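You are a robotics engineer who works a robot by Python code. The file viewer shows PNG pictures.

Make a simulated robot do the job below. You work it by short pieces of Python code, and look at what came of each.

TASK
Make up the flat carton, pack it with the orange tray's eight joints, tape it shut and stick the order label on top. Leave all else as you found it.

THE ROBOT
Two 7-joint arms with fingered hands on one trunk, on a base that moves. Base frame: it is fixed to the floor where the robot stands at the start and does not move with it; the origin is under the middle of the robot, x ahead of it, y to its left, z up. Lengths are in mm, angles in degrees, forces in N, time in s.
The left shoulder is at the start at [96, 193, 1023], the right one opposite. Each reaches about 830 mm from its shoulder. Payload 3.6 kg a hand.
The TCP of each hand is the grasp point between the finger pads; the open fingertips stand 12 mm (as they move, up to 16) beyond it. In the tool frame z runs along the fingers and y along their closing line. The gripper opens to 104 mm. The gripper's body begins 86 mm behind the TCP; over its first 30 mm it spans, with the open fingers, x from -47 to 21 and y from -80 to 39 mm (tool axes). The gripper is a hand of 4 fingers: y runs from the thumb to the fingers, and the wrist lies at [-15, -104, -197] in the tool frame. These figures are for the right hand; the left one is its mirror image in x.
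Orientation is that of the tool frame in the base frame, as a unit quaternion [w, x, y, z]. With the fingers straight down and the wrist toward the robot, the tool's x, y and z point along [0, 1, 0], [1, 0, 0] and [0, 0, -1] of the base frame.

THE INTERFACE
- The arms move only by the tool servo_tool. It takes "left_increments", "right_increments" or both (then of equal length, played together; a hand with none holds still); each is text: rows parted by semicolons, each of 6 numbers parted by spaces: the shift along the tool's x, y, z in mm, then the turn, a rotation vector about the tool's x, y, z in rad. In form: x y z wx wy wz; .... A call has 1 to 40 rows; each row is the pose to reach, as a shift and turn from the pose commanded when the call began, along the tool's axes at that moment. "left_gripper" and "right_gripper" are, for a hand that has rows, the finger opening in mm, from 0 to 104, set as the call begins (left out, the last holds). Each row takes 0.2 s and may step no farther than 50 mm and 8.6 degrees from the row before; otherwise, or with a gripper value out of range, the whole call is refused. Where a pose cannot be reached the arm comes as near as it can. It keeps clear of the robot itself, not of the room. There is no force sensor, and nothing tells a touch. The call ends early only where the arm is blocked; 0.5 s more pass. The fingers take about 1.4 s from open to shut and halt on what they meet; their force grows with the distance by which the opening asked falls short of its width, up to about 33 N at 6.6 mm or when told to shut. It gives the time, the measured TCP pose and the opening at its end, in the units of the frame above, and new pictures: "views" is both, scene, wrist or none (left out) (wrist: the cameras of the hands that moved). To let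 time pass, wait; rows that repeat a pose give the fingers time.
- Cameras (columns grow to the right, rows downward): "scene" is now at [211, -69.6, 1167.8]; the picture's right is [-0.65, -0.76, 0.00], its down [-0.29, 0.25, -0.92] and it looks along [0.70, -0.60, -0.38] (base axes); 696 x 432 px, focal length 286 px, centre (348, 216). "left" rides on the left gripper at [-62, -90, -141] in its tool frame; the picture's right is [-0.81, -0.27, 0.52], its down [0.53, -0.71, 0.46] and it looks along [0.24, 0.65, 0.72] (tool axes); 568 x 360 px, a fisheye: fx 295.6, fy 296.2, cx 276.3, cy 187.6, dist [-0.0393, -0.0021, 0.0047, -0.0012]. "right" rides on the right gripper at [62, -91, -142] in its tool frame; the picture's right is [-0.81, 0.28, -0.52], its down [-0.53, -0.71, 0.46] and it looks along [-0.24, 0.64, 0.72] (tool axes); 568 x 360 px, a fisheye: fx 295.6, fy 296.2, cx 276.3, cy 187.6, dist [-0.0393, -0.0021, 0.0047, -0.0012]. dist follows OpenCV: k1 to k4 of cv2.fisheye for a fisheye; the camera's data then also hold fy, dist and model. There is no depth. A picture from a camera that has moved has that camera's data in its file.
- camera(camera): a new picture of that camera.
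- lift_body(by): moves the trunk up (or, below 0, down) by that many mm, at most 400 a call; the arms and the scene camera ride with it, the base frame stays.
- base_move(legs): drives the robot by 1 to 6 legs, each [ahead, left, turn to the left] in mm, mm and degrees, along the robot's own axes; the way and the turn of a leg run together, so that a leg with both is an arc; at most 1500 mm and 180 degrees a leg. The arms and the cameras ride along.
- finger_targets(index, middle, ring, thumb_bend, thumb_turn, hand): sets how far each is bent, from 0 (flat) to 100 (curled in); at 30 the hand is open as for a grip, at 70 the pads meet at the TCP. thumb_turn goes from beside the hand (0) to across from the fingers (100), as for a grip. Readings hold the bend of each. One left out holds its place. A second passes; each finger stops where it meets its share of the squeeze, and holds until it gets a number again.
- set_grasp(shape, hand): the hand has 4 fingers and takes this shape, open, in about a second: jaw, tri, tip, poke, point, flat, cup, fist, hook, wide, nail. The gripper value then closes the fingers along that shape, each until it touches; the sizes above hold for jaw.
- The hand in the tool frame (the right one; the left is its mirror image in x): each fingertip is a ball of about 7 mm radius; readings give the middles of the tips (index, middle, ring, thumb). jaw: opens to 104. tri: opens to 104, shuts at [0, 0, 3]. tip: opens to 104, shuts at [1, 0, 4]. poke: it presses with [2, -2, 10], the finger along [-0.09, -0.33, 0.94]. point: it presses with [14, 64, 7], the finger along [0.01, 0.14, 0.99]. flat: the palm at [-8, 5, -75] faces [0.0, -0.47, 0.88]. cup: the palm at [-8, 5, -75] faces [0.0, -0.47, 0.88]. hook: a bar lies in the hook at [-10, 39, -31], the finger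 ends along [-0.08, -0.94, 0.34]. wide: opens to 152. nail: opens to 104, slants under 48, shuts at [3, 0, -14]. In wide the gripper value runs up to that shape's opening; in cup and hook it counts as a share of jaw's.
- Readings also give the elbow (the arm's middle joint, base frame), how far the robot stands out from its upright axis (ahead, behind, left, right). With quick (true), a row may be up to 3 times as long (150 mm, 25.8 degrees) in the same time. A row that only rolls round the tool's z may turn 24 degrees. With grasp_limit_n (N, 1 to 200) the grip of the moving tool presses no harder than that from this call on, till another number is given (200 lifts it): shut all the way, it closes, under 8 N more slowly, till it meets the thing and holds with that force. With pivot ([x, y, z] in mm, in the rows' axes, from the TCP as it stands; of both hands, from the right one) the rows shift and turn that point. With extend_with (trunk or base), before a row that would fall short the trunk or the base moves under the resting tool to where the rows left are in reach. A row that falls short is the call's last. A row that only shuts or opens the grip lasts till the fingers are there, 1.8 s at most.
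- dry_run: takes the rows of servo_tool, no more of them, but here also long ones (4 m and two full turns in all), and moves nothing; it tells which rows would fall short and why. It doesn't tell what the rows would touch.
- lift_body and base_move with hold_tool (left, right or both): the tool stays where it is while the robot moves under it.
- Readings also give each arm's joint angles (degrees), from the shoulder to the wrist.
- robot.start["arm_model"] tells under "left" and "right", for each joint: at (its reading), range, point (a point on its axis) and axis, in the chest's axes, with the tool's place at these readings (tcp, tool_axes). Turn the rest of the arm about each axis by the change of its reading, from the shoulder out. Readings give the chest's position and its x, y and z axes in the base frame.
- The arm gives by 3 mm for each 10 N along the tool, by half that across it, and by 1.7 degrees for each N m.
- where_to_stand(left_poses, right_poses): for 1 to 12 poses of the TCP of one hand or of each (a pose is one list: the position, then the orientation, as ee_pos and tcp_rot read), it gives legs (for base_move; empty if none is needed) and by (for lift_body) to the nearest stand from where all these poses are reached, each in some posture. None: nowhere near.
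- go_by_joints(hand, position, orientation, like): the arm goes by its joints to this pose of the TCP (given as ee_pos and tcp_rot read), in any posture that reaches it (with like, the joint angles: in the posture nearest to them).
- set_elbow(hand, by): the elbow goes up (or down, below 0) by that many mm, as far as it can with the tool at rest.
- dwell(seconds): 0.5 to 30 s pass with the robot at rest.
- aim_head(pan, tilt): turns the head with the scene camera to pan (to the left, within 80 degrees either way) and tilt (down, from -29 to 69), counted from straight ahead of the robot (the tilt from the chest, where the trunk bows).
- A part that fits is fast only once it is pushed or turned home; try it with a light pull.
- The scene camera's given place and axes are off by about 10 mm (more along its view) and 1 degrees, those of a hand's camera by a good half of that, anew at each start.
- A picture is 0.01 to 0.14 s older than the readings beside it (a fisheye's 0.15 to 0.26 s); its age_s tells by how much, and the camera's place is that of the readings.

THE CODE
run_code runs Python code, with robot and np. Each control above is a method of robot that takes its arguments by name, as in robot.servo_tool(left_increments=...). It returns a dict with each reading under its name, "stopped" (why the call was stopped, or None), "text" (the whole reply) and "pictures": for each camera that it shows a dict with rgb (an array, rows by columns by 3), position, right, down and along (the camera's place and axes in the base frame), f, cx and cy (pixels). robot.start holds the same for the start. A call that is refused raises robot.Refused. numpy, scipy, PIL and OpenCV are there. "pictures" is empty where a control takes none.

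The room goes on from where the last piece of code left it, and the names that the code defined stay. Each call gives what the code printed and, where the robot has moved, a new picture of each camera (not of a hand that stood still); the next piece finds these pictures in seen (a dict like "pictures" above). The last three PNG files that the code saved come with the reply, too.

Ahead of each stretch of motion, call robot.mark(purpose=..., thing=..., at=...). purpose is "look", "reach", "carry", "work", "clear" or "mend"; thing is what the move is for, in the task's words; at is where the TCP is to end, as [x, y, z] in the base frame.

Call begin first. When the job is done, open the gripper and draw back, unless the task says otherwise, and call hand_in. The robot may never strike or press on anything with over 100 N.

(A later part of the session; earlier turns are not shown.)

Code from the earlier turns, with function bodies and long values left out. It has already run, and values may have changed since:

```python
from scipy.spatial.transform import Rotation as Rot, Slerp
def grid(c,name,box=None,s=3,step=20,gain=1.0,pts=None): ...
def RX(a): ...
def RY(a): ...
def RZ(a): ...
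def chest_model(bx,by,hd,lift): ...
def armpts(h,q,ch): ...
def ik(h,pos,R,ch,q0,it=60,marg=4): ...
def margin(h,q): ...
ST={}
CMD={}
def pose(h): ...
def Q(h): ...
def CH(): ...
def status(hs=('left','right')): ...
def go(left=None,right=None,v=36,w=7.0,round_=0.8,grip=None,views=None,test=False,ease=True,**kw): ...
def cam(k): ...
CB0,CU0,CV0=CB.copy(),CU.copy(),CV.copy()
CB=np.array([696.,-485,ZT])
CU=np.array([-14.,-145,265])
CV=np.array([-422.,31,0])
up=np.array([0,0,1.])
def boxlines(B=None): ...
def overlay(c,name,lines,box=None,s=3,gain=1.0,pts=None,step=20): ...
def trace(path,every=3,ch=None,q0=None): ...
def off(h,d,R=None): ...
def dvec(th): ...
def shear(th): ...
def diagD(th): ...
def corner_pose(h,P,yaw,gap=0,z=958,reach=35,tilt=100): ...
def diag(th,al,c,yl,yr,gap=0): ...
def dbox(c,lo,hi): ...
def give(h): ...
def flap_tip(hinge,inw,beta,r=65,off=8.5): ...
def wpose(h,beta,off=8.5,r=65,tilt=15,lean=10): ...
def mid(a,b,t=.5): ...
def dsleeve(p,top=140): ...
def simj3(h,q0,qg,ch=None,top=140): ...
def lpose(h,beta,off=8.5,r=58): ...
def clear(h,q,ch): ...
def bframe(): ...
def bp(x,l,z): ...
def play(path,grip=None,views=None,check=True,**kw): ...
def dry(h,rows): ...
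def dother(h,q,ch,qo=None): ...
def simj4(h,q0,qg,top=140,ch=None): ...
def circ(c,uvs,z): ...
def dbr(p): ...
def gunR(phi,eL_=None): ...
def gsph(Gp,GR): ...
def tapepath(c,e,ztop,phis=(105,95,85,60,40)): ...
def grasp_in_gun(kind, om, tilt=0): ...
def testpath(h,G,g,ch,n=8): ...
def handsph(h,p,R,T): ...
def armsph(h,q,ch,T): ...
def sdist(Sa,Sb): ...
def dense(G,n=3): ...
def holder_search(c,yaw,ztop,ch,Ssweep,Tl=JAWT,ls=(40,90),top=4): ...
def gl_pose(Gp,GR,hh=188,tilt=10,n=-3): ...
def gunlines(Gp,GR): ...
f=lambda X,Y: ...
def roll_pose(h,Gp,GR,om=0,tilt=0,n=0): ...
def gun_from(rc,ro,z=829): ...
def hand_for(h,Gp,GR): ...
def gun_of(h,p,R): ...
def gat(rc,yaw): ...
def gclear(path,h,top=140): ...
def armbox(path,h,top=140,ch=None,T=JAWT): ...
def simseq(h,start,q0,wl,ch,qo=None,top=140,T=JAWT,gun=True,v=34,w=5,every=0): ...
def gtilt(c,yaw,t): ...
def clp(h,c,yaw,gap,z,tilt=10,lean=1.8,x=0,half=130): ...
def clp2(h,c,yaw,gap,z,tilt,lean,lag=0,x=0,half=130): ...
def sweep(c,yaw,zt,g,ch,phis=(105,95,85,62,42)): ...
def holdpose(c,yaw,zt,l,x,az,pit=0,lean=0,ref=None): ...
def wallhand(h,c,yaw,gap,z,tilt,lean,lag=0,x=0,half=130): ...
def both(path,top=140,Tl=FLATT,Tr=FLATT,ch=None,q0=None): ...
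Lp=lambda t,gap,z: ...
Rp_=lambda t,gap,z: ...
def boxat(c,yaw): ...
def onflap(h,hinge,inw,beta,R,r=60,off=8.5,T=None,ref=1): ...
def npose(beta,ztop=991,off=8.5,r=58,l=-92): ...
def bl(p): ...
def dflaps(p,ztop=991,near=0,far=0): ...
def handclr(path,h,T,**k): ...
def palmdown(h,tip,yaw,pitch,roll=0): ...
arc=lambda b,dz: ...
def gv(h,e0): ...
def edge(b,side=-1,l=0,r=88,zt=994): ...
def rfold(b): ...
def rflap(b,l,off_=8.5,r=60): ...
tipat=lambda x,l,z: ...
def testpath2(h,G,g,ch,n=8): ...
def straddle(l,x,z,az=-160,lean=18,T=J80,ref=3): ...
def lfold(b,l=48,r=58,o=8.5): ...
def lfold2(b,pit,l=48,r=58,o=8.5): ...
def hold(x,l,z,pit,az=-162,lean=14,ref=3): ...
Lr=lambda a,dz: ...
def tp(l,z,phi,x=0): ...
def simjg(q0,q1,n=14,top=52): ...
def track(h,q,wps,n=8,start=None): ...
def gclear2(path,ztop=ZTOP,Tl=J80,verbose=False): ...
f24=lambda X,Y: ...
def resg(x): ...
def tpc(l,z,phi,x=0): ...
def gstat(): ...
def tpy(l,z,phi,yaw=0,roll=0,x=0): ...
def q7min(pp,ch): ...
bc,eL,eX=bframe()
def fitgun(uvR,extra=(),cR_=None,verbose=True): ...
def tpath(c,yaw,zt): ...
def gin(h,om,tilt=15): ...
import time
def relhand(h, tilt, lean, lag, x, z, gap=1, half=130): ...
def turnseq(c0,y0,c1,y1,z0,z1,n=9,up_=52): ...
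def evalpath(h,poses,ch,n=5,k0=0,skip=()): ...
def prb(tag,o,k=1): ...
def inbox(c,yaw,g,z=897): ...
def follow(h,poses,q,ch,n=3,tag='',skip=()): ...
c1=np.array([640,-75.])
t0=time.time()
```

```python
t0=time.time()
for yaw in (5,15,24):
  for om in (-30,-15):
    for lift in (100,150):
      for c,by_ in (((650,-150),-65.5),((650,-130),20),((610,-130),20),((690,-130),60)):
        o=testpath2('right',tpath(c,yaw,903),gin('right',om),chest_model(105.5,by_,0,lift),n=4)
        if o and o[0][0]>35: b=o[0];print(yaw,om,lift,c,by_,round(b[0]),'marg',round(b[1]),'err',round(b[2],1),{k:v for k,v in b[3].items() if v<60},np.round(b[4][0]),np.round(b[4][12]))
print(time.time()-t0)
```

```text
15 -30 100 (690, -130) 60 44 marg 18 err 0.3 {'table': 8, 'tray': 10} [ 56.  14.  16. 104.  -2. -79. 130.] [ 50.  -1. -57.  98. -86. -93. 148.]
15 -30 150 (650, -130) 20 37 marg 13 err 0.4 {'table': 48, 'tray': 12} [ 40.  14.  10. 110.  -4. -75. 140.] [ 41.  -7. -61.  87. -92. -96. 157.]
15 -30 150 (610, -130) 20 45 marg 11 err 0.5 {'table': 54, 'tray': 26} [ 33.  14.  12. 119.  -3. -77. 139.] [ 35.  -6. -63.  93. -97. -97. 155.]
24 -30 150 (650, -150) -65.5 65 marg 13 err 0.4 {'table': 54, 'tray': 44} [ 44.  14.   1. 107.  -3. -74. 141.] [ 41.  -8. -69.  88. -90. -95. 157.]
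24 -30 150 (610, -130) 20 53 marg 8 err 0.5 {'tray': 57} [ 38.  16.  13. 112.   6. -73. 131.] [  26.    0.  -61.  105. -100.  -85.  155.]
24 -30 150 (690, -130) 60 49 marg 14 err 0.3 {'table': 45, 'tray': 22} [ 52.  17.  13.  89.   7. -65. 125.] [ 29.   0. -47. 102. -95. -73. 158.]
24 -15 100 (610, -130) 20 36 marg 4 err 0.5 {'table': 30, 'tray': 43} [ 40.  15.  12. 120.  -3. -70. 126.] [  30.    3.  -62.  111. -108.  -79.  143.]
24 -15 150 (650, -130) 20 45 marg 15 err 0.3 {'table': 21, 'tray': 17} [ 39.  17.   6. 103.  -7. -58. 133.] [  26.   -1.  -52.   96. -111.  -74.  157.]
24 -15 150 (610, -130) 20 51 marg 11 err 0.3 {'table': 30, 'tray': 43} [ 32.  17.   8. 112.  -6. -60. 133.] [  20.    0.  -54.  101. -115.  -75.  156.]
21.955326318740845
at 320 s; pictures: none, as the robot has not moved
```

```python
print(CH(),chest_model(105.5,-65.5,0,260), ST['trunk travel left (down, up)'])
for rc_,gy in (((465,-290),25),((480,-300),28),((500,-330),35)):
  G_=gat((*rc_,829),gy)
  for lift in (150,260):
    ch_=chest_model(105.5,-65.5,0,lift)
    a=hand_for('right',*G_);b=roll_pose('right',*G_,-25,15,1)
    prb((rc_,gy,lift,'set'),evalpath('right',[a,(a[0]+up*100,a[1])],ch_,n=6),2)
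    prb((rc_,gy,lift,'pick'),evalpath('right',[b,(b[0]+up*100,b[1])],ch_,n=6),2)
```

```text
(array([ 112.9,  -63. , 1293.1]), array([[ 1. ,  0. ,  0.2],
       [ 0. ,  1. , -0. ],
       [-0.2,  0. ,  1. ]])) (array([ 115.4,  -63.7, 1293.9]), array([[ 1. ,  0. ,  0.2],
       [ 0. ,  1. ,  0. ],
       [-0.2,  0. ,  1. ]])) [-510.0, 27.0]
((465, -290), 25, 150, 'set') 44 marg 2 err 0.0 {} [123.  -8. 143. 132. 127.  97.   7.] [140. -14. 133. 142. 115.  98.  14.]
((465, -290), 25, 150, 'set') 44 marg 2 err 0.0 {'card': 51} [-28.  99.   5. 132. -17. -12.  87.] [ 17. 114. -27. 142.  -8.  -8.  95.]
((465, -290), 25, 150, 'pick') none
((465, -290), 25, 260, 'set') 77 marg 18 err 0.0 {} [  -4.   20.   11.  110. -119.   60.  128.] [  -2.   25.   15.  126. -120.   72.  144.]
((465, -290), 25, 260, 'set') 77 marg 18 err 0.0 {} [  1.   4.  23. 110.  53. -75. -63.] [  5.   7.  25. 126.  54. -88. -47.]
((465, -290), 25, 260, 'pick') 50 marg 5 err 0.0 {} [-11.  -1.   9. 121.  13. -45. -12.] [ -7.  -1.  11. 139.  11. -66.  -9.]
((465, -290), 25, 260, 'pick') 50 marg 5 err 0.0 {} [ -9.  37. -17. 121. -11. -44.  47.] [ -7.  45. -13. 139.  -0. -61.  46.]
((480, -300), 28, 150, 'set') 55 marg 8 err 0.0 {'card': 55} [   5.   29.   18.  127. -113.   71.  143.] [  13.   37.   23.  136. -107.   82.  160.]
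((480, -300), 28, 150, 'set') 55 marg 8 err 0.0 {} [ 12.  13.  26. 127.  60. -88. -45.] [  23.   20.   28.  136.   67. -101.  -27.]
((480, -300), 28, 150, 'pick') none
((480, -300), 28, 260, 'set') 86 marg 23 err 0.1 {} [   0.   22.   11.  105. -116.   63.  124.] [   2.   27.   15.  121. -116.   73.  141.]
((480, -300), 28, 260, 'set') 86 marg 23 err 0.1 {} [ -1.  29.   5. 105.  68. -56. -52.] [ -0.  35.  11. 121.  67. -65. -35.]
((480, -300), 28, 260, 'pick') 56 marg 8 err 0.0 {} [-10.  20.  -2. 119.   8. -41.  12.] [ -7.  24.   2. 136.  13. -61.  15.]
((480, -300), 28, 260, 'pick') 56 marg 8 err 0.0 {} [ -8.   1.  11. 119.  19. -47. -18.] [ -4.   1.  13. 136.  17. -68. -12.]
((500, -330), 35, 150, 'set') 77 marg 19 err 0.0 {'card': 42} [ 16.  24.  24. 117.  70. -87. -50.] [ 24.  30.  27. 125.  77. -96. -34.]
((500, -330), 35, 150, 'set') 77 marg 19 err 0.1 {'card': 50} [ -26.  109.    2.  117. -144.  -12. -145.] [   4.  123.  -20.  125. -141.  -18. -134.]
((500, -330), 35, 150, 'pick') -15 marg 1 err 11.4 {'card': 42} [ -1.  76. -13. 135.   4. -41.  67.] [ 17. 106. -23. 143.  10. -35.  92.]
((500, -330), 35, 150, 'pick') -15 marg 1 err 11.4 {'card': 42} [ 122.   83. -145.  135.  -13.  -43.   98.] [ 135.   97. -132.  143.   31.  -43.   59.]
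((500, -330), 35, 260, 'set') 90 marg 30 err 0.1 {'card': 50} [  9.  20.  17.  95.  67. -75. -68.] [ 11.  24.  20. 110.  69. -85. -52.]
((500, -330), 35, 260, 'set') 90 marg 34 err 0.1 {'card': 50} [  6.  40.  -2.  95.  83. -54. -62.] [  5.  49.   4. 110.  84. -58. -45.]
((500, -330), 35, 260, 'pick') 69 marg 15 err 0.0 {} [  73.   68. -117.  113.  -30.  -41.  114.] [  88.   80. -118.  129.   -9.  -41.   94.]
((500, -330), 35, 260, 'pick') 69 marg 15 err 0.0 {} [ 49.  70. -88. 113. -25. -37. 101.] [ 61.  81. -88. 129.  -5. -40.  87.]
at 320 s; pictures: none, as the robot has not moved
```

```python
for rc_,gy in (((540,-312),38),((550,-315),45)):
  G_=gat((*rc_,829),gy)
  for lift in (165,):
    ch_=chest_model(105.5,-65.5,0,lift)
    a=hand_for('right',*G_);b=roll_pose('right',*G_,-22,15,1)
    prb((rc_,gy,lift,'set'),evalpath('right',[a,(a[0]+up*100,a[1])],ch_,n=6),3)
    prb((rc_,gy,lift,'pick'),evalpath('right',[b,(b[0]+up*80,b[1])],ch_,n=6),3)
for c,yaw in (((665,-110),33),((670,-100),38),((660,-120),28)):
  for om in (-28,-20):
    prb((c,yaw,om),testpath2('right',tpath(c,yaw,903),gin('right',om),chest_model(105.5,-65.5,0,165),n=6))
c=cam('scene');grid(c,'s.png',(440,120,696,400),4)
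print(CB,CU,CV,CB0,CU0,CV0)
```

```text
((540, -312), 38, 165, 'set') 87 marg 24 err 0.1 {'card': 39} [ 102.   77. -115.  108.  136.  -16.  -70.] [ 126.   84. -123.  117.  118.  -28.  -44.]
((540, -312), 38, 165, 'set') 80 marg 27 err 0.0 {'card': 30} [ 87.  78. -98. 108. 126. -19. -62.] [103.  85. -99. 117. 115. -30. -42.]
((540, -312), 38, 165, 'set') 70 marg 27 err 0.5 {'card': 22} [ 19.  40.   5. 108.  78. -68. -47.] [ 26.  46.   8. 117.  83. -76. -33.]
((540, -312), 38, 165, 'pick') 56 marg 9 err 0.4 {} [  8.  33.   4. 126.  34. -56.   0.] [ 14.  37.   8. 135.  39. -70.   7.]
((540, -312), 38, 165, 'pick') 56 marg 9 err 0.4 {} [ 23. -14.  33. 126.  28. -84. -47.] [ 31. -10.  31. 135.  25. -99. -38.]
((540, -312), 38, 165, 'pick') 56 marg 9 err 0.4 {} [  17.   -3.   24.  126. -149.   78.  145.] [  25.    1.   24.  135. -149.   93.  154.]
((550, -315), 45, 165, 'set') 80 marg 34 err 0.0 {'card': 30} [ 87.  75. -97. 101. -45.  28. 105.] [103.  82. -98. 110. -55.  37. 124.]
((550, -315), 45, 165, 'set') 79 marg 19 err 0.0 {'card': 57} [-45. 123.  16. 101.  33.  25.  42.] [-18. 128.  -1. 110.  30.  28.  55.]
((550, -315), 45, 165, 'set') 78 marg 31 err 0.0 {'card': 28} [ 83.  75. -92. 101. 133. -29. -73.] [ 98.  82. -92. 110. 124. -38. -55.]
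((550, -315), 45, 165, 'pick') 67 marg 14 err 0.1 {} [-43. 121.  13. 121. -34. -33. 132.] [-18. 122.  -1. 130. -23. -27. 127.]
((550, -315), 45, 165, 'pick') 66 marg 14 err 0.3 {} [ 21.  -1.  26. 121.  37. -82. -42.] [ 28.   3.  26. 130.  37. -96. -31.]
((550, -315), 45, 165, 'pick') 66 marg 14 err 0.3 {} [ 13.  22.  12. 121.  44. -64. -21.] [ 19.  27.  15. 130.  46. -78. -11.]
((665, -110), 33, -28) 57 marg 9 err 0.3 {'table': 54, 'tray': 54} [ 51.  23. -17.  94.   4. -64. 150.] [ 43.  -2. -70.  99. -72. -94. 163.]
((665, -110), 33, -20) 55 marg 11 err 0.3 {'table': 34, 'tray': 47} [ 47.  13.  -9.  95.  -7. -59. 139.] [ 31.  -6. -59.  96. -89. -78. 160.]
((670, -100), 38, -28) 61 marg 11 err 0.3 {'table': 56} [ 53.  13.  -9.  89.   4. -61. 135.] [ 31.  -4. -60. 103. -79. -77. 159.]
((670, -100), 38, -20) 55 marg 10 err 0.2 {'table': 36} [ 50.  13. -10.  89.  -3. -55. 135.] [ 28.  -5. -57. 100. -89. -71. 159.]
((660, -120), 28, -28) 58 marg 11 err 0.3 {'table': 52, 'tray': 38} [ 45.  10.  -3. 100.  -5. -67. 139.] [ 34. -10. -59.  94. -84. -85. 161.]
((660, -120), 28, -20) 48 marg 10 err 0.3 {'table': 32, 'tray': 29} [ 45.  23. -17. 100.  -9. -64. 154.] [ 42.  -5. -68.  92. -81. -93. 162.]
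[ 696.  -485.   797.5] [ -14. -145.  265.] [-422.   31.    0.] [ 405.  -101.   797.5] [152.   -4.5 264. ] [ -12. -423.    0.]
at 320 s; pictures: s.png
```

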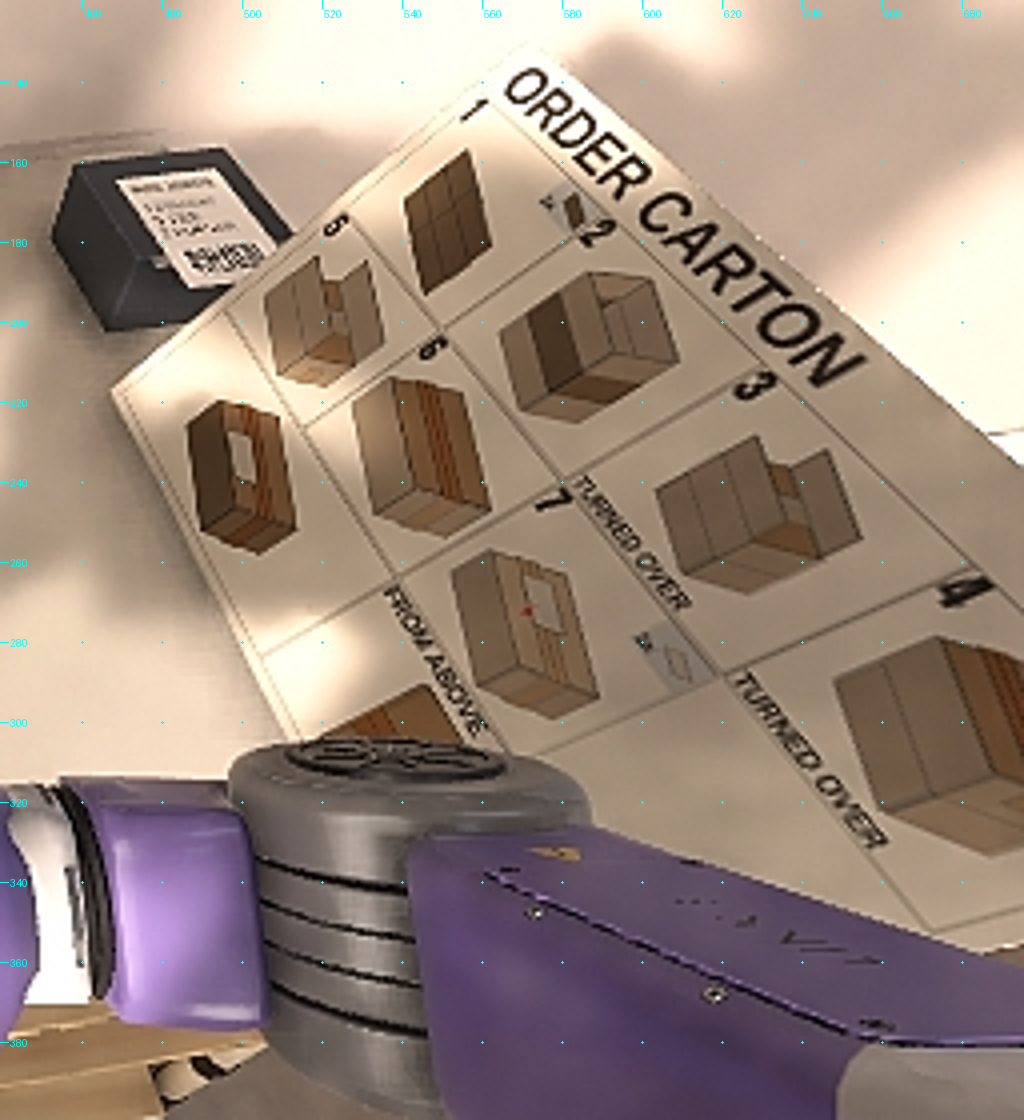

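```python
Gs2,GRs2=gat((540,-310,829),38)
pset=hand_for('right',Gs2,GRs2)
Gc,GRc=gun_of('right',*CMD['right']);rc0=Gc+GRc@np.array([54,110,0.]);print(rc0)
def gunpose(rc,GR): return hand_for('right',np.array(rc,float)-GR@np.array([54,110,0.]),GR)
sl_=Slerp([0,1],Rot.from_matrix([GRc,GRs2]));print(np.degrees(Rot.from_matrix(GRs2@GRc.T).magnitude()))
wr=[gunpose((505,-10,1110),sl_(.18).as_matrix()),gunpose((490,-130,1105),sl_(.55).as_matrix()),gunpose((500,-260,1040),sl_(.92).as_matrix()),gunpose((530,-305,930),GRs2),gunpose((540,-310,850),GRs2)]
l0=CMD['left']
wl=[off('left',[0,0,25]),off('left',[-5,20,60]),off('left',[-15,40,80]),off('left',[-20,50,85]),off('left',[-20,50,85])]
pp=go(left=wl,right=wr,v=34,w=6,test=True)
print(gclear2(pp));trace({'right':pp['right']},2)
```

```text
[ 551.3   52.7 1063.2]
90.40618192330611
pred left 22 rows err 0.3 marg 26 q [ 81.  38. -49.  69.  97. -89. -75.] {}
pred right 22 rows err 0.5 marg 1 q [  74.   66. -104.   91.  -23.   17.   85.] {}
dry: right hand would fall short: row 14 (row 14: joint 3 at its end (1 is at the shoulder); short by 24.0 mm and 5.0 degrees; another posture of the arm reaches the last pose; with extend_with the robot looks for a place from which the rows are in reach)
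left fingertips at the last pose, as now bent (base frame): [[643.0, 83.0, 1079.0], [659.0, 80.0, 1081.0], [675.0, 77.0, 1088.0], [660.0, 176.0, 1080.0]]
right fingertips at the last pose, as now bent (base frame): [[567.0, -254.0, 865.0], [581.0, -263.0, 863.0], [594.0, -275.0, 866.0], [508.0, -352.0, 838.0]]
{'gbox': (12, 2), 'gcard': (45, 21), 'gtab': (15, 21), 'gwall': (366, 21), 'gleft': (34, 0), 'aleft': (61, 0), 'abox': (54, 0)}
0 0.4    right [ 46.  19. -84. 100. -87. -65. 160.] el [ 298. -331. 1033.] marg 12 {}
2 0.0    right [ 47.  33. -83. 120. -76. -58. 146.] el [ 290. -402. 1060.] marg 24 {}
4 0.0    right [ 52.  48. -83. 132. -64. -50. 137.] el [ 280. -467. 1110.] marg 12 {'card': (82, 'fore')}
6 0.0    right [ 59.  61. -84. 138. -54. -39. 133.] el [ 260. -514. 1167.] marg 6 {'card': (76, 'fore')}
8 0.1    right [ 67.  73. -86. 140. -42. -26. 127.] el [ 231. -545. 1220.] marg 4 {}
10 0.1    right [ 80.  80. -94. 137. -26. -11. 112.] el [ 207. -558. 1255.] marg 7 {}
12 0.5    right [ 133.   80. -146.  131.    3.   -1.   84.] el [ 207. -559. 1303.] marg 1 {}
14 0.0    right [ 133.   81. -144.  125.  -63.   13.  143.] el [ 203. -561. 1301.] marg 3 {}
16 0.1    right [ 115.   77. -133.  115.  -47.   14.  121.] el [ 227. -554. 1288.] marg 14 {}
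18 0.0    right [  95.   72. -120.  103.  -34.   15.  102.] el [ 250. -544. 1257.] marg 27 {}
20 0.0    right [  77.   67. -106.   93.  -24.   16.   87.] el [ 263. -531. 1214.] marg 41 {'card': (78, 'fore')}
21 0.2    right [  74.   66. -104.   91.  -23.   17.   85.] el [ 264. -528. 1208.] marg 43 {'card': (76, 'fore')}
at 320 s; pictures: scene
```

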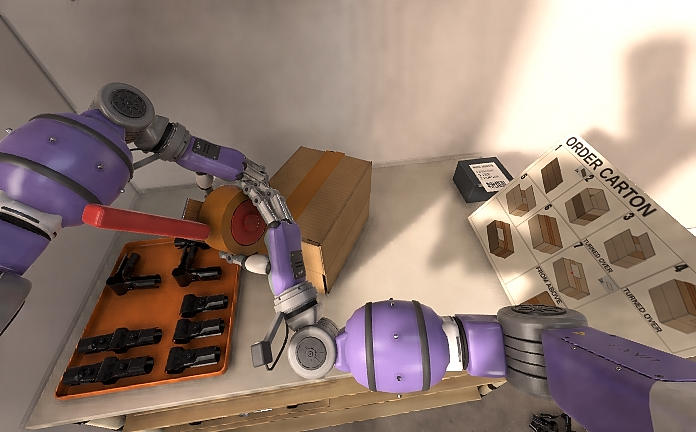

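```python
wr=[gunpose((492,10,1060),sl_(.05).as_matrix()),gunpose((455,-80,1035),sl_(.2).as_matrix()),gunpose((468,-190,985),sl_(.55).as_matrix()),gunpose((520,-290,915),sl_(.95).as_matrix()),gunpose((540,-310,848),GRs2)]
pp=go(left=wl,right=wr,v=34,w=6,test=True)
print(gclear2(pp));trace({'right':pp['right']},2)
```

```text
pred left 21 rows err 0.3 marg 26 q [ 81.  38. -49.  69.  97. -89. -75.] {}
pred right 21 rows err 24.1 marg 1 q [ 102.   57. -146.   99.  -98.  -15.  171.] {}
dry: right hand would fall short: row 14, 15, 16, 17, 18, 19, 20, 21 (row 14: joint 3, 7 at its end (1 is at the shoulder); short by 23.0 mm and 6.0 degrees; another posture of the arm reaches the last pose; with extend_with the robot looks for a place from which the rows are in reach)
left fingertips at the last pose, as now bent (base frame): [[643.0, 83.0, 1079.0], [659.0, 80.0, 1081.0], [675.0, 77.0, 1088.0], [660.0, 176.0, 1080.0]]
right fingertips at the last pose, as now bent (base frame): [[567.0, -254.0, 863.0], [581.0, -263.0, 861.0], [594.0, -275.0, 864.0], [508.0, -352.0, 836.0]]
{'gbox': (19, 0), 'gcard': (44, 20), 'gtab': (13, 20), 'gwall': (366, 20), 'gleft': (35, 0), 'aleft': (62, 0), 'abox': (55, 0)}
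0 0.2    right [ 45.  18. -84.  98. -88. -67. 162.] el [ 296. -327. 1031.] marg 10 {}
2 0.0    right [ 42.  28. -87. 110. -89. -67. 157.] el [ 273. -376. 1036.] marg 15 {}
4 0.0    right [ 41.  42. -90. 120. -90. -63. 157.] el [ 251. -445. 1068.] marg 15 {'card': (81, 'fore')}
6 0.0    right [ 44.  56. -92. 125. -91. -57. 160.] el [ 232. -499. 1118.] marg 12 {'card': (60, 'fore')}
8 0.0    right [ 49.  66. -94. 126. -92. -46. 164.] el [ 219. -530. 1164.] marg 8 {'card': (71, 'fore')}
10 0.0    right [ 54.  74. -94. 125. -97. -34. 170.] el [ 205. -548. 1201.] marg 2 {'card': (86, 'fore')}
12 4.7    right [ 104.   70. -146.  122.  -92.  -36.  171.] el [ 254. -543. 1265.] marg 1 {}
14 11.1    right [ 109.   71. -146.  118.  -94.  -23.  171.] el [ 253. -545. 1276.] marg 1 {}
16 16.8    right [ 112.   68. -146.  113.  -97.  -12.  171.] el [ 264. -540. 1283.] marg 1 {}
18 21.5    right [ 107.   62. -146.  104.  -98.  -12.  171.] el [ 296. -522. 1274.] marg 1 {}
20 24.1    right [ 102.   57. -146.   99.  -98.  -15.  171.] el [ 314. -509. 1261.] marg 1 {'card': (98, 'fore')}
at 320 s; pictures: scene
```

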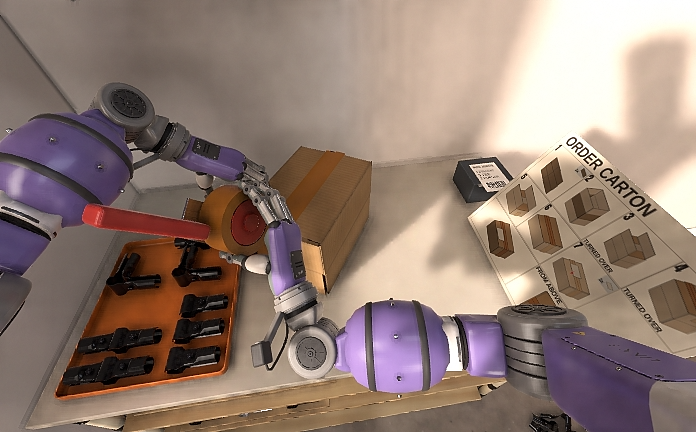

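```python
ch=CH()
def jblend(h,q0,q1,n,ch=None):
    ch=ch or CH();return [armpts(h,q0*(1-t)+q1*t,ch)[:2] for t in np.linspace(0,1,n+1)[1:]]
w1=gunpose((480,-10,1055),sl_(.05).as_matrix());wE=gunpose((530,-300,905),GRs2)
q1,e=ik('right',*w1,ch,Q('right'));print(q1,e)
qE,e=ik('right',*wE,ch,np.array([5,30,5,105,70,-60,-50.]));print(qE,e)
for p,R in jblend('right',q1,qE,8):
    G=gun_of('right',p,R);rc=G[0]+G[1]@np.array([54,110,0.]);print(np.round(rc),np.round(G[1][:,1],2),np.round(G[1][:,2],2),round(min(dflaps(c,ztop=991,near=90,far=90)-r for c,r,n_ in gsph(*G))))
```

```text
[ 39.9  32.5 -88.  114.  -91.9 -68.1 157.8] 0.4321516718599187
[ 14.   35.1   2.1 102.7  74.5 -69.  -50. ] 0.10030091577228356
[ 554.  -74. 1001.] [0.  0.7 0.7] [-0.7 -0.5  0.6] -28
[ 588. -144.  943.] [0.3 0.9 0.4] [-0.5 -0.2  0.8] -21
[ 589. -203.  891.] [0.4 0.9 0.1] [-0.2  0.   1. ] -18
[ 571. -245.  854.] [ 0.3  0.9 -0.2] [0.1 0.1 1. ] -18
[ 547. -269.  837.] [ 0.1  1.  -0.2] [0.2 0.2 0.9] 13
[ 530. -281.  840.] [-0.2  1.  -0.1] [0.3 0.2 0.9] 68
[ 524. -289.  862.] [-0.4  0.9 -0. ] [0.2 0.1 1. ] 122
[ 530. -300.  905.] [-0.6  0.8 -0. ] [-0.  0.  1.] 140
at 320 s; pictures: none, as the robot has not moved
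```

```python
for ym in (0,-15):
    s2=Slerp([0,1],Rot.from_matrix([GRc,RZ(ym)]))
    wr=[gunpose((490,0,1055),s2(.12).as_matrix()),gunpose((470,-110,1010),s2(.5).as_matrix()),gunpose((478,-220,945),s2(.95).as_matrix()),gunpose((515,-285,895),RZ(22)),gunpose((540,-310,848),GRs2)]
    pp=go(left=wl,right=wr,v=34,w=6,test=True)
    print(gclear2(pp));trace({'right':pp['right']},3)
```

```text
pred left 23 rows err 0.1 marg 26 q [ 81.  38. -49.  69.  97. -89. -75.] {}
pred right 23 rows err 0.4 marg 5 q [  91.   62. -128.   91.   15.   16.   54.] {}
dry: every row is in reach
left fingertips at the last pose, as now bent (base frame): [[643.0, 83.0, 1079.0], [659.0, 80.0, 1081.0], [675.0, 77.0, 1088.0], [660.0, 176.0, 1080.0]]
right fingertips at the last pose, as now bent (base frame): [[567.0, -254.0, 863.0], [581.0, -263.0, 861.0], [594.0, -275.0, 864.0], [508.0, -352.0, 836.0]]
{'gbox': (17, 5), 'gcard': (44, 22), 'gtab': (13, 22), 'gwall': (366, 22), 'gleft': (34, 0), 'aleft': (61, 0), 'abox': (54, 0)}
0 0.2    right [ 45.  19. -84.  99. -88. -66. 161.] el [ 295. -328. 1031.] marg 11 {}
3 0.0    right [ 40.  34. -86. 119. -80. -64. 146.] el [ 260. -405. 1044.] marg 25 {}
6 0.0    right [ 42.  49. -86. 132. -64. -59. 132.] el [ 243. -471. 1090.] marg 12 {'card': (69, 'fore')}
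9 0.0    right [ 47.  61. -88. 138. -45. -56. 118.] el [ 233. -513. 1142.] marg 6 {'card': (62, 'fore')}
12 0.0    right [ 56.  67. -90. 139. -23. -53. 102.] el [ 233. -532. 1180.] marg 5 {'card': (80, 'fore')}
15 0.0    right [ 64.  71. -93. 134.  -5. -45.  84.] el [ 230. -542. 1207.] marg 10 {}
18 0.2    right [  75.   73. -104.  115.   10.  -13.   62.] el [ 232. -546. 1228.] marg 29 {'card': (98, 'fore')}
21 0.0    right [  91.   63. -127.   93.   16.   14.   53.] el [ 287. -523. 1236.] marg 20 {'card': (81, 'fore')}
22 0.2    right [  91.   62. -128.   91.   15.   16.   54.] el [ 292. -520. 1234.] marg 19 {'card': (76, 'fore'), 'table': (99, 'palm')}
pred left 25 rows err 0.1 marg 26 q [ 81.  38. -49.  69.  97. -89. -75.] {}
pred right 25 rows err 0.3 marg 3 q [  94.   61. -133.   91.   25.   17.   46.] {}
dry: every row is in reach
left fingertips at the last pose, as now bent (base frame): [[643.0, 83.0, 1079.0], [659.0, 80.0, 1081.0], [675.0, 77.0, 1088.0], [660.0, 176.0, 1080.0]]
right fingertips at the last pose, as now bent (base frame): [[567.0, -254.0, 863.0], [581.0, -263.0, 861.0], [594.0, -275.0, 864.0], [508.0, -352.0, 836.0]]
{'gbox': (17, 5), 'gcard': (44, 24), 'gtab': (13, 24), 'gwall': (366, 24), 'gleft': (34, 0), 'aleft': (61, 0), 'abox': (55, 0)}
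0 0.2    right [ 45.  19. -84.  99. -88. -67. 161.] el [ 295. -328. 1030.] marg 11 {}
3 0.0    right [ 39.  33. -85. 120. -79. -66. 143.] el [ 255. -401. 1039.] marg 24 {}
6 0.0    right [ 39.  46. -84. 133. -61. -65. 127.] el [ 238. -459. 1075.] marg 11 {'card': (73, 'fore')}
9 0.0    right [ 43.  56. -84. 140. -41. -67. 114.] el [ 234. -497. 1116.] marg 4 {'card': (60, 'fore')}
12 0.0    right [ 49.  61. -84. 141. -20. -70. 101.] el [ 240. -513. 1146.] marg 3 {'card': (64, 'fore')}
15 0.0    right [ 55.  66. -85. 137.  -6. -63.  89.] el [ 237. -529. 1176.] marg 7 {'card': (77, 'fore')}
18 0.0    right [ 60.  73. -88. 125.   0. -32.  75.] el [ 219. -546. 1208.] marg 19 {'card': (95, 'fore')}
21 0.0    right [  82.   71. -112.  108.   23.   -4.   47.] el [ 246. -542. 1232.] marg 35 {'card': (95, 'fore')}
24 0.2    right [  94.   61. -133.   91.   25.   17.   46.] el [ 299. -517. 1241.] marg 14 {'card': (76, 'fore'), 'table': (99, 'palm')}
at 320 s; pictures: scene
```

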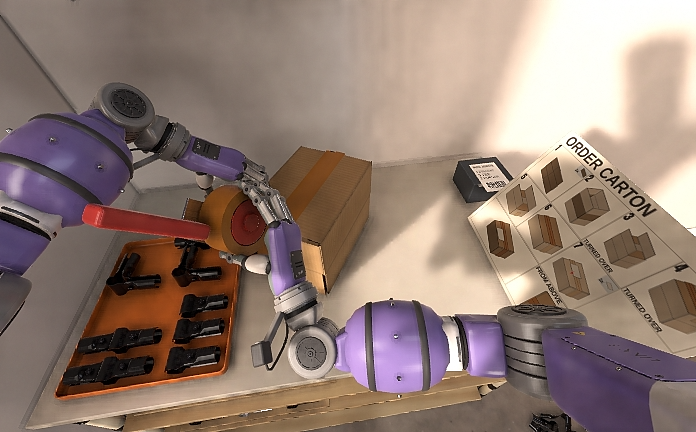

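```python
s2=Slerp([0,1],Rot.from_matrix([GRc,RZ(0)]))
wr=[gunpose((488,0,1055),s2(.12).as_matrix()),gunpose((466,-110,1005),s2(.5).as_matrix()),gunpose((478,-220,940),s2(.95).as_matrix()),gunpose((515,-285,895),RZ(22)),gunpose((540,-310,856),GRs2)]
pp=go(left=wl,right=wr,v=34,w=6,test=True);print(gclear2(pp))
robot.mark(purpose='carry',thing='tape gun',at=[float(v) for v in pset[0]])
play(pp);status()
cS=cam('scene');cR=cam('right');cL=cam('left')
G_=gun_of('right',*pose('right'))
overlay(cS,'s.png',gunlines(*G_)+boxlines(),(200,100,600,400),3);overlay(cR,'r.png',gunlines(*G_),None,2)
```

```text
pred left 23 rows err 0.1 marg 26 q [ 81.  38. -49.  69.  97. -89. -75.] {}
pred right 23 rows err 0.4 marg 5 q [  93.   62. -130.   92.   16.   16.   54.] {}
dry: every row is in reach
left fingertips at the last pose, as now bent (base frame): [[643.0, 83.0, 1079.0], [659.0, 80.0, 1081.0], [675.0, 77.0, 1088.0], [660.0, 176.0, 1080.0]]
right fingertips at the last pose, as now bent (base frame): [[567.0, -254.0, 871.0], [581.0, -263.0, 869.0], [594.0, -275.0, 872.0], [508.0, -352.0, 844.0]]
{'gbox': (17, 5), 'gcard': (48, 22), 'gtab': (21, 22), 'gwall': (366, 22), 'gleft': (34, 0), 'aleft': (61, 0), 'abox': (55, 0)}
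left tcp [ 653.6  129.3 1083.1] err [0.5 1.6 1.8] rot [-0.  -0.1  0.2] q [ 81.  38. -48.  68.  96. -90. -75.] el [381.4, 303.4, 1204.3] w 79.7 {}
right tcp [ 540.2 -305.   858.5] err [ 6.4 -0.1  1.8] rot [ 0.  -0.7 -0.3] q [  91.   63. -126.   92.   11.   16.   57.] el [291.7, -524.2, 1238.4] w 100.5 {}
t 325.4 base [105.5, -65.5, 0.1] chest [114.7, -64.7, 1292.9]
at 325 s; pictures: scene, right, left, s.png, r.png
```

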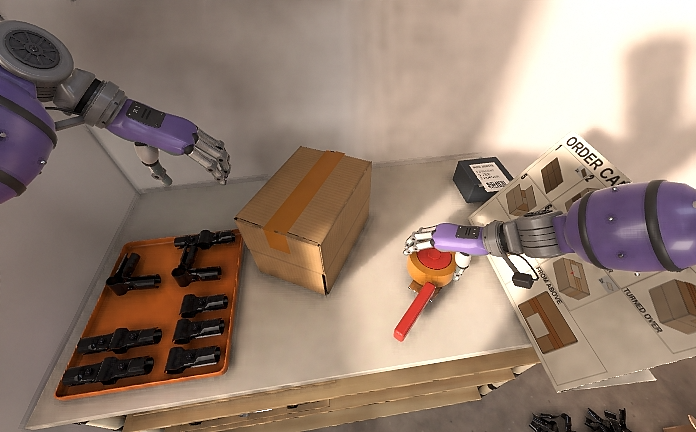

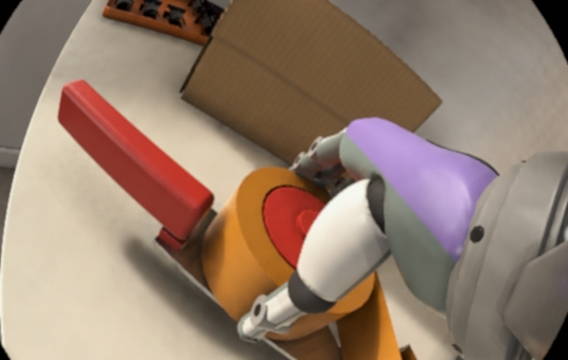

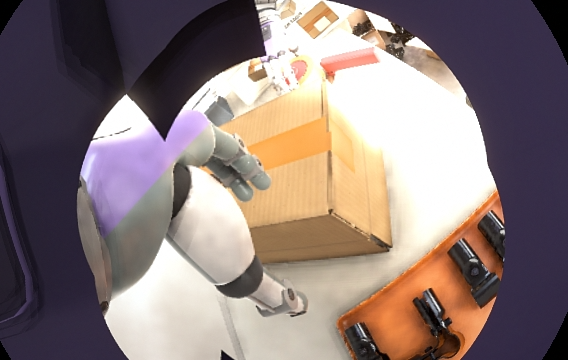

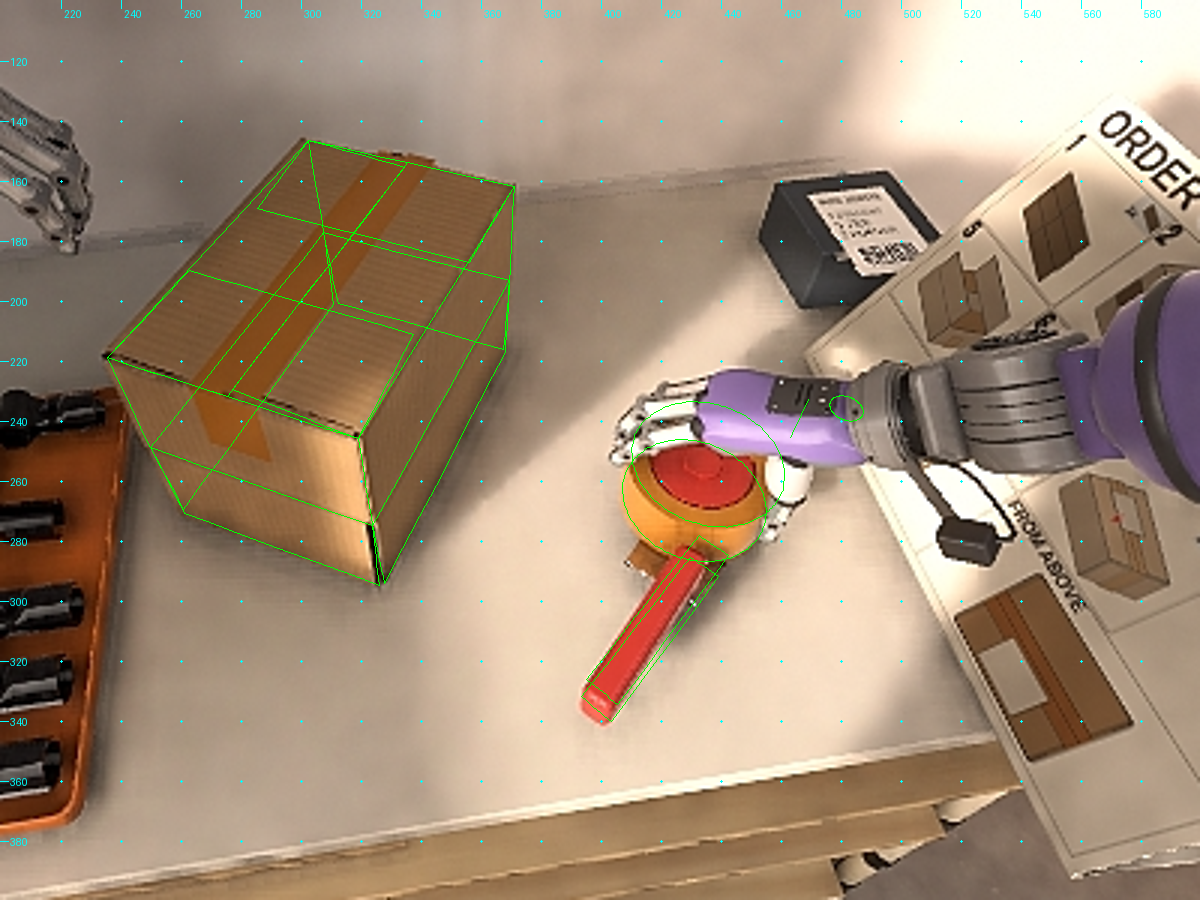

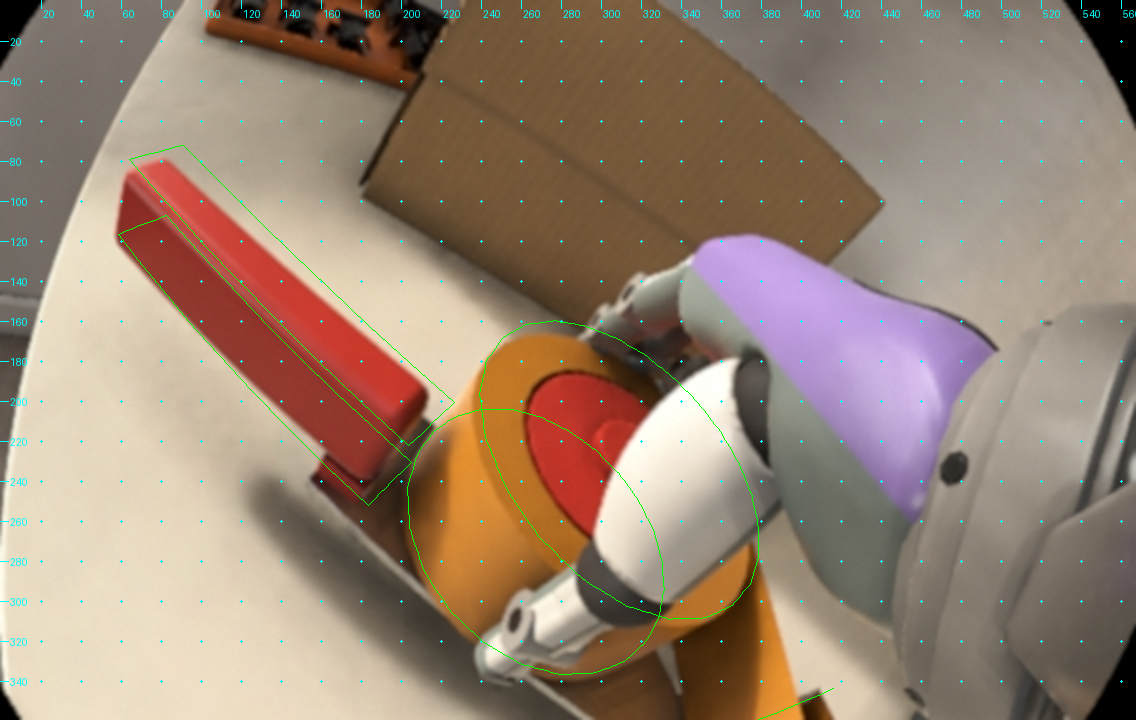

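```python
e_=pose('right')[0]-CMD['right'][0]
go(right=[gunpose((540,-310,829),GRs2)],v=12);print(pose('right')[0]-CMD['right'][0]-e_);status(('right',))
cR=cam('right');overlay(cR,'r.png',gunlines(*gun_of('right',*pose('right'))),None,2)
```

```text
[-1.6  0.7  2.2]
right tcp [ 538.6 -304.3  833.7] err [4.8 0.6 4. ] rot [ 0.5 -0.7 -0.3] q [  84.   61. -121.   88.   13.   17.   54.] el [293.1, -520.6, 1218.0] w 100.6 {'card': (67, 'fore')}
t 326.9 base [105.5, -65.5, 0.1] chest [114.3, -64.6, 1293.1]
at 327 s; pictures: scene, right, r.png
```

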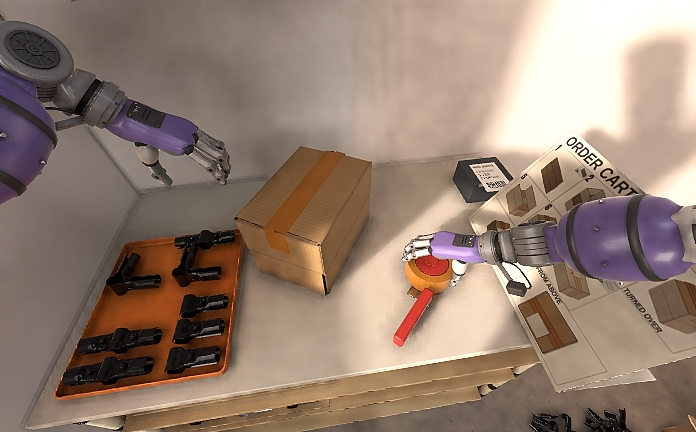

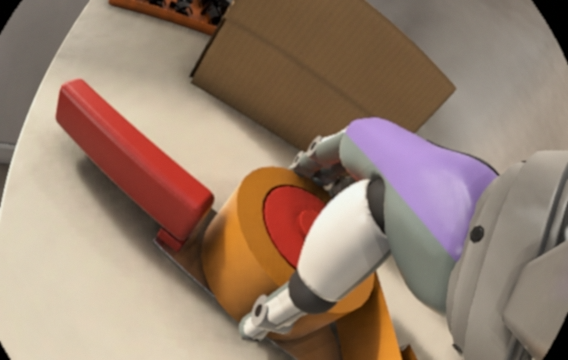

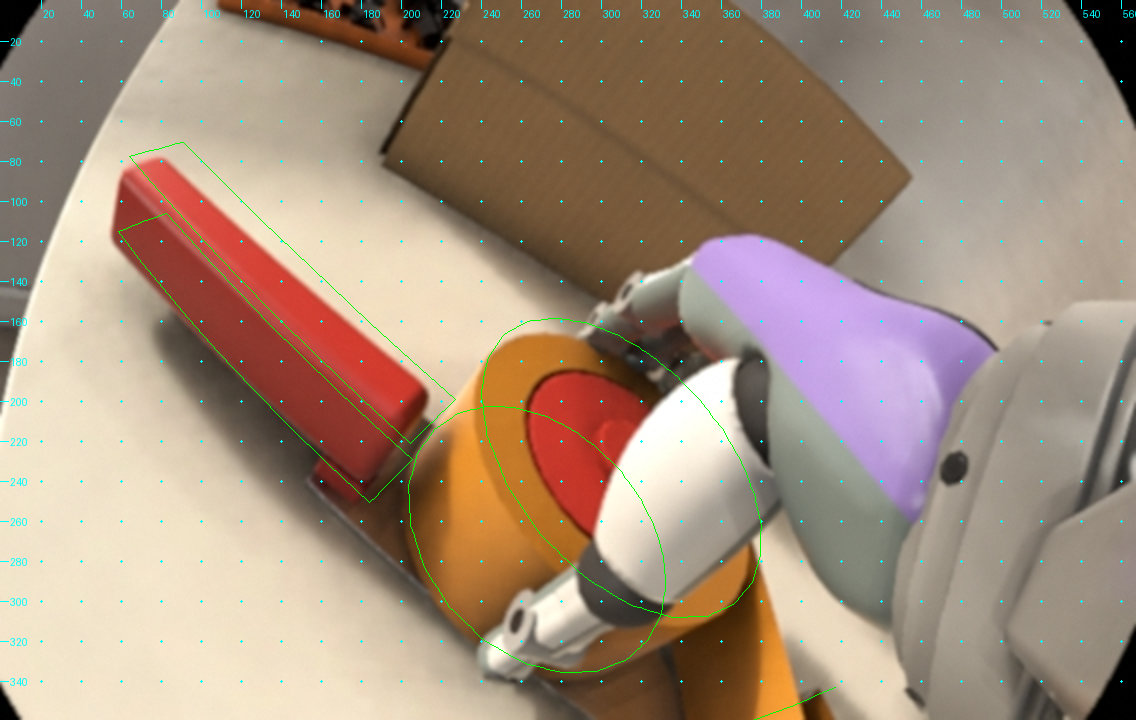

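```python
def turnseq(c0,y0,c1,y1,z0,z1,n=9,zm=978):
    out=[]
    for t in np.linspace(0,1,n):
        a=90*t;c=np.array(c0)*(1-t)+np.array(c1)*t;ar=np.radians(a)
        z=z0*(1-t)+z1*t;z+=(zm-(z0+z1)/2)*min(1,np.sin(np.pi*t)*1.25)
        out.append((np.r_[c,z],RZ(y0*(1-t)+y1*t)@RY(a)))
    return out
t0=time.time()
for lift in (165,260):
  ch_=chest_model(105.5,-65.5,0,lift)
  for h in('left','right'):
    for tl_,xo,zo in ((70,30,30),(82,30,30),(92,30,45)):
        S_=turnseq(bc[:2],-34.1,(680,-63),-10,897,932);g=relhand(h,tl_,5,0,xo,zo,half=90)
        prb((lift,h,tl_),evalpath(h,[(c+R@g[0],R@g[1]) for c,R in S_],ch_,n=6),2)
print(time.time()-t0)
```

```text
(165, 'left', 70) -213 marg 1 err 51.0 {} [ 61.  40. -44.  86. 111. -38.  41.] [ 110.   -3.  -74.    3.   99. -103.   99.]
(165, 'left', 70) -221 marg 1 err 52.7 {} [  60.  -21.   42.   86.   37. -103.   23.] [ 108.   -4.   -4.    3.   27. -104.   98.]
(165, 'left', 82) 44 marg 10 err 3.0 {'tray': 45} [  46.   26.  -20.   82.  -73.   47. -157.] [107.   0. -56.  12. -99.  96. -82.]
(165, 'left', 82) 33 marg 4 err 3.0 {'tray': 52} [  55.   38.  -41.   82.  -48.   34. -168.] [111.   1. -96.  12. -59.  92. -83.]
(165, 'left', 92) 70 marg 28 err 0.3 {'sill': 59, 'tray': 21} [ 48.  31. -31.  78. 136. -40.  -3.] [ 115.   17. -104.   46.  124.  -72.  107.]
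(165, 'left', 92) 59 marg 21 err 0.5 {'tray': 19} [ 43.  17. -10.  78. 110. -53.   8.] [ 95.  12. -47.  46.  73. -94. 111.]
(165, 'right', 70) 37 marg 1 err 1.0 {} [ 47.  16. -58. 117. -38. -83. 167.] [ 104.    0.  -15.   11.   45. -101.  116.]
(165, 'right', 70) 37 marg 1 err 1.0 {} [ 29.   1. -39. 117. -46. -66. 148.] [ 104.    0.  -15.   11.   45. -101.  116.]
(165, 'right', 82) -208 marg 1 err 49.9 {} [ 41.  15. -60. 110. 124.  75.  -9.] [ 92. -22.  44.  55. 155. 114. -83.]
(165, 'right', 82) -208 marg 1 err 49.9 {} [ 62.  22. -82. 110. 137.  92.   5.] [ 92. -22.  44.  55. 155. 114. -83.]
(165, 'right', 92) 40 marg 1 err 0.5 {'table': 57} [ 23.  -0. -39. 104. -82. -49. 168.] [  76.   -4.   -1.   72.   23. -113.  120.]
(165, 'right', 92) 15 marg 1 err 5.3 {} [ 12. -18. -23. 104. -99. -26. 168.] [  80.  -22.   28.   71.  -12. -114.   98.]
(260, 'left', 70) -364 marg 3 err 82.0 {} [ 45.  -1.  17.  62.  64. -77.  18.] [ 91.  -4.  -3.   5.  25. -96.  95.]
(260, 'left', 70) -366 marg 3 err 82.3 {} [ 48.  25. -32.  62. 111. -48.  20.] [ 93.  -2. -67.   5.  90. -94.  96.]
(260, 'left', 82) -240 marg 1 err 56.4 {'tray': 52} [ 56.  30. -63.  53. -13.  43. 157.] [  97.    6. -110.   23.  135.  -77.   97.]
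(260, 'left', 82) -240 marg 1 err 56.4 {'tray': 52} [  86.   26. -136.   53.   67.   57.  124.] [  97.    6. -110.   23.  135.  -77.   97.]
(260, 'left', 92) 14 marg 17 err 8.3 {'tray': 21} [ 48.  19. -35.  43. 147. -56. -26.] [  98.    4. -121.   19.  144.  -69.   90.]
(260, 'left', 92) 14 marg 17 err 8.1 {'tray': 21} [ 45.   1.  16.  43.  92. -73. -15.] [ 84.  -2. -12.  19.  35. -86.  90.]
(260, 'right', 70) -133 marg 1 err 35.0 {} [  9. -19. -17.  99. -58. -31. 143.] [ 91.  -2.  18.   3.  12. -90. 108.]
(260, 'right', 70) -136 marg 1 err 35.6 {} [ 18.   0. -36.  99. -55. -50. 163.] [ 91.  -1.  -2.   3.  30. -89. 109.]
(260, 'right', 82) none
(260, 'right', 92) none
16.444748878479004
at 327 s; pictures: none, as the robot has not moved
```

```python
def seq2(keys):
    # keys: (x,y,z,yaw,pitch)
    return [(np.array(k[:3],float),RZ(k[3])@RY(k[4])) for k in keys]
K1=[(691,-63,897,-34.1,0),(688,-66,925,-24,3),(684,-70,970,-14,22),(676,-72,985,-8,45),(668,-72,975,-6,70),(660,-72,932,-6,90)]
K2=[(660,-72,932,-6,0),(660,-72,970,-8,15),(652,-72,985,-14,40),(640,-72,975,-24,65),(630,-72,930,-36,85),(625,-72,897,-42,90)]
t0=time.time()
for lift in (165,200):
  ch_=chest_model(105.5,-65.5,0,lift)
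  for nm,K,opts in (('T1',K1,(('left',92,5,20,50),('right',72,5,40,40),('right',78,8,45,40),('right',85,8,45,40))),('T2',K2,(('left',95,5,0,25),('left',102,5,0,45),('right',85,5,0,25),('right',95,5,0,25)))):
    for h,tl_,ln,xo,zo in opts:
        g=relhand(h,tl_,ln,0,xo,zo,half=90)
        prb((lift,nm,h,tl_),evalpath(h,dense([(c+R@g[0],R@g[1]) for c,R in seq2(K)],2),ch_,n=6),1)
print(time.time()-t0)
```

```text
(165, 'T1', 'left', 92) 60 marg 18 err 0.2 {'sill': 35, 'tray': 26} [  79.   48.  -89.   81. -146.  -36.  -54.] [  91.   14.  -42.   60. -111.   97.  -59.]
(165, 'T1', 'right', 72) 50 marg 6 err 0.4 {} [ 47.  17. -58. 117. -38. -82. 166.] [  98.    6.  -36.   26.   67. -103.  119.]
(165, 'T1', 'right', 78) 46 marg 4 err 0.5 {} [ 40.  15. -54. 113. -50. -73. 168.] [  88.   12.  -33.   51.   65. -102.  131.]
(165, 'T1', 'right', 85) 51 marg 7 err 0.4 {} [ 28.   5. -42. 108. -67. -56. 165.] [  79.    9.  -20.   66.   50. -107.  131.]
(165, 'T2', 'left', 95) 53 marg 14 err 0.4 {'tray': 28} [ 17.  25. -24. 116.   6.  -3. 107.] [  95.   10.  -51.   50.   78. -101.   86.]
(165, 'T2', 'left', 102) 45 marg 14 err 0.5 {'sill': 58, 'table': 51, 'tray': 18} [ 17.  22. -22. 113.  -4.   5. 112.] [ 94.  15. -56.  56.  84. -92.  86.]
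(165, 'T2', 'right', 85) 49 marg 5 err 0.2 {} [ 107.   37. -137.  128.  -40.  -86. -140.] [ 132.   42. -120.  110.   93.  -45. -156.]
(165, 'T2', 'right', 95) -11 marg 1 err 10.6 {'card': 50} [ 14.  22. -30. 120. -63. -18. 168.] [  55.    9.  -20.  117.   28. -114.  171.]
(200, 'T1', 'left', 92) 74 marg 30 err 0.3 {'sill': 46, 'tray': 26} [ 67.  42. -77.  71.  18.  39. 135.] [ 92.  18. -60.  54.  83. -85. 119.]
(200, 'T1', 'right', 72) 15 marg 6 err 7.5 {} [ 24.  -1. -35. 111. -50. -57. 150.] [  94.    1.  -13.   18.   41. -101.  112.]
(200, 'T1', 'right', 78) -236 marg 1 err 55.6 {} [ 37.  15. -55. 106. 127.  69.  -5.] [ 87. -15.  41.  42. 163. 108. -81.]
(200, 'T1', 'right', 85) 46 marg 4 err 0.5 {} [ 12. -19. -18. 100. -89. -24. 166.] [  74.    3.  -10.   60.   36. -106.  122.]
(200, 'T2', 'left', 95) 63 marg 19 err 0.5 {'sill': 38, 'tray': 28} [ 14.  23. -24. 108. -14.   4. 125.] [ 96.  11. -68.  42.  92. -91.  81.]
(200, 'T2', 'left', 102) 55 marg 20 err 0.4 {'table': 53, 'tray': 18} [ 16.  22. -25. 105.  10.  12.  98.] [ 87.  10. -49.  49.  76. -93.  80.]
(200, 'T2', 'right', 85) 56 marg 9 err 0.5 {} [  91.   40. -127.  121.  -46.  -79. -143.] [ 114.   43. -107.  107.   84.  -50. -156.]
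(200, 'T2', 'right', 95) 56 marg 9 err 0.5 {} [  88.   35. -131.  112.  -55.  -87. -140.] [ 110.   41. -102.  113.   67.  -60. -145.]
22.817500829696655
at 327 s; pictures: none, as the robot has not moved
```

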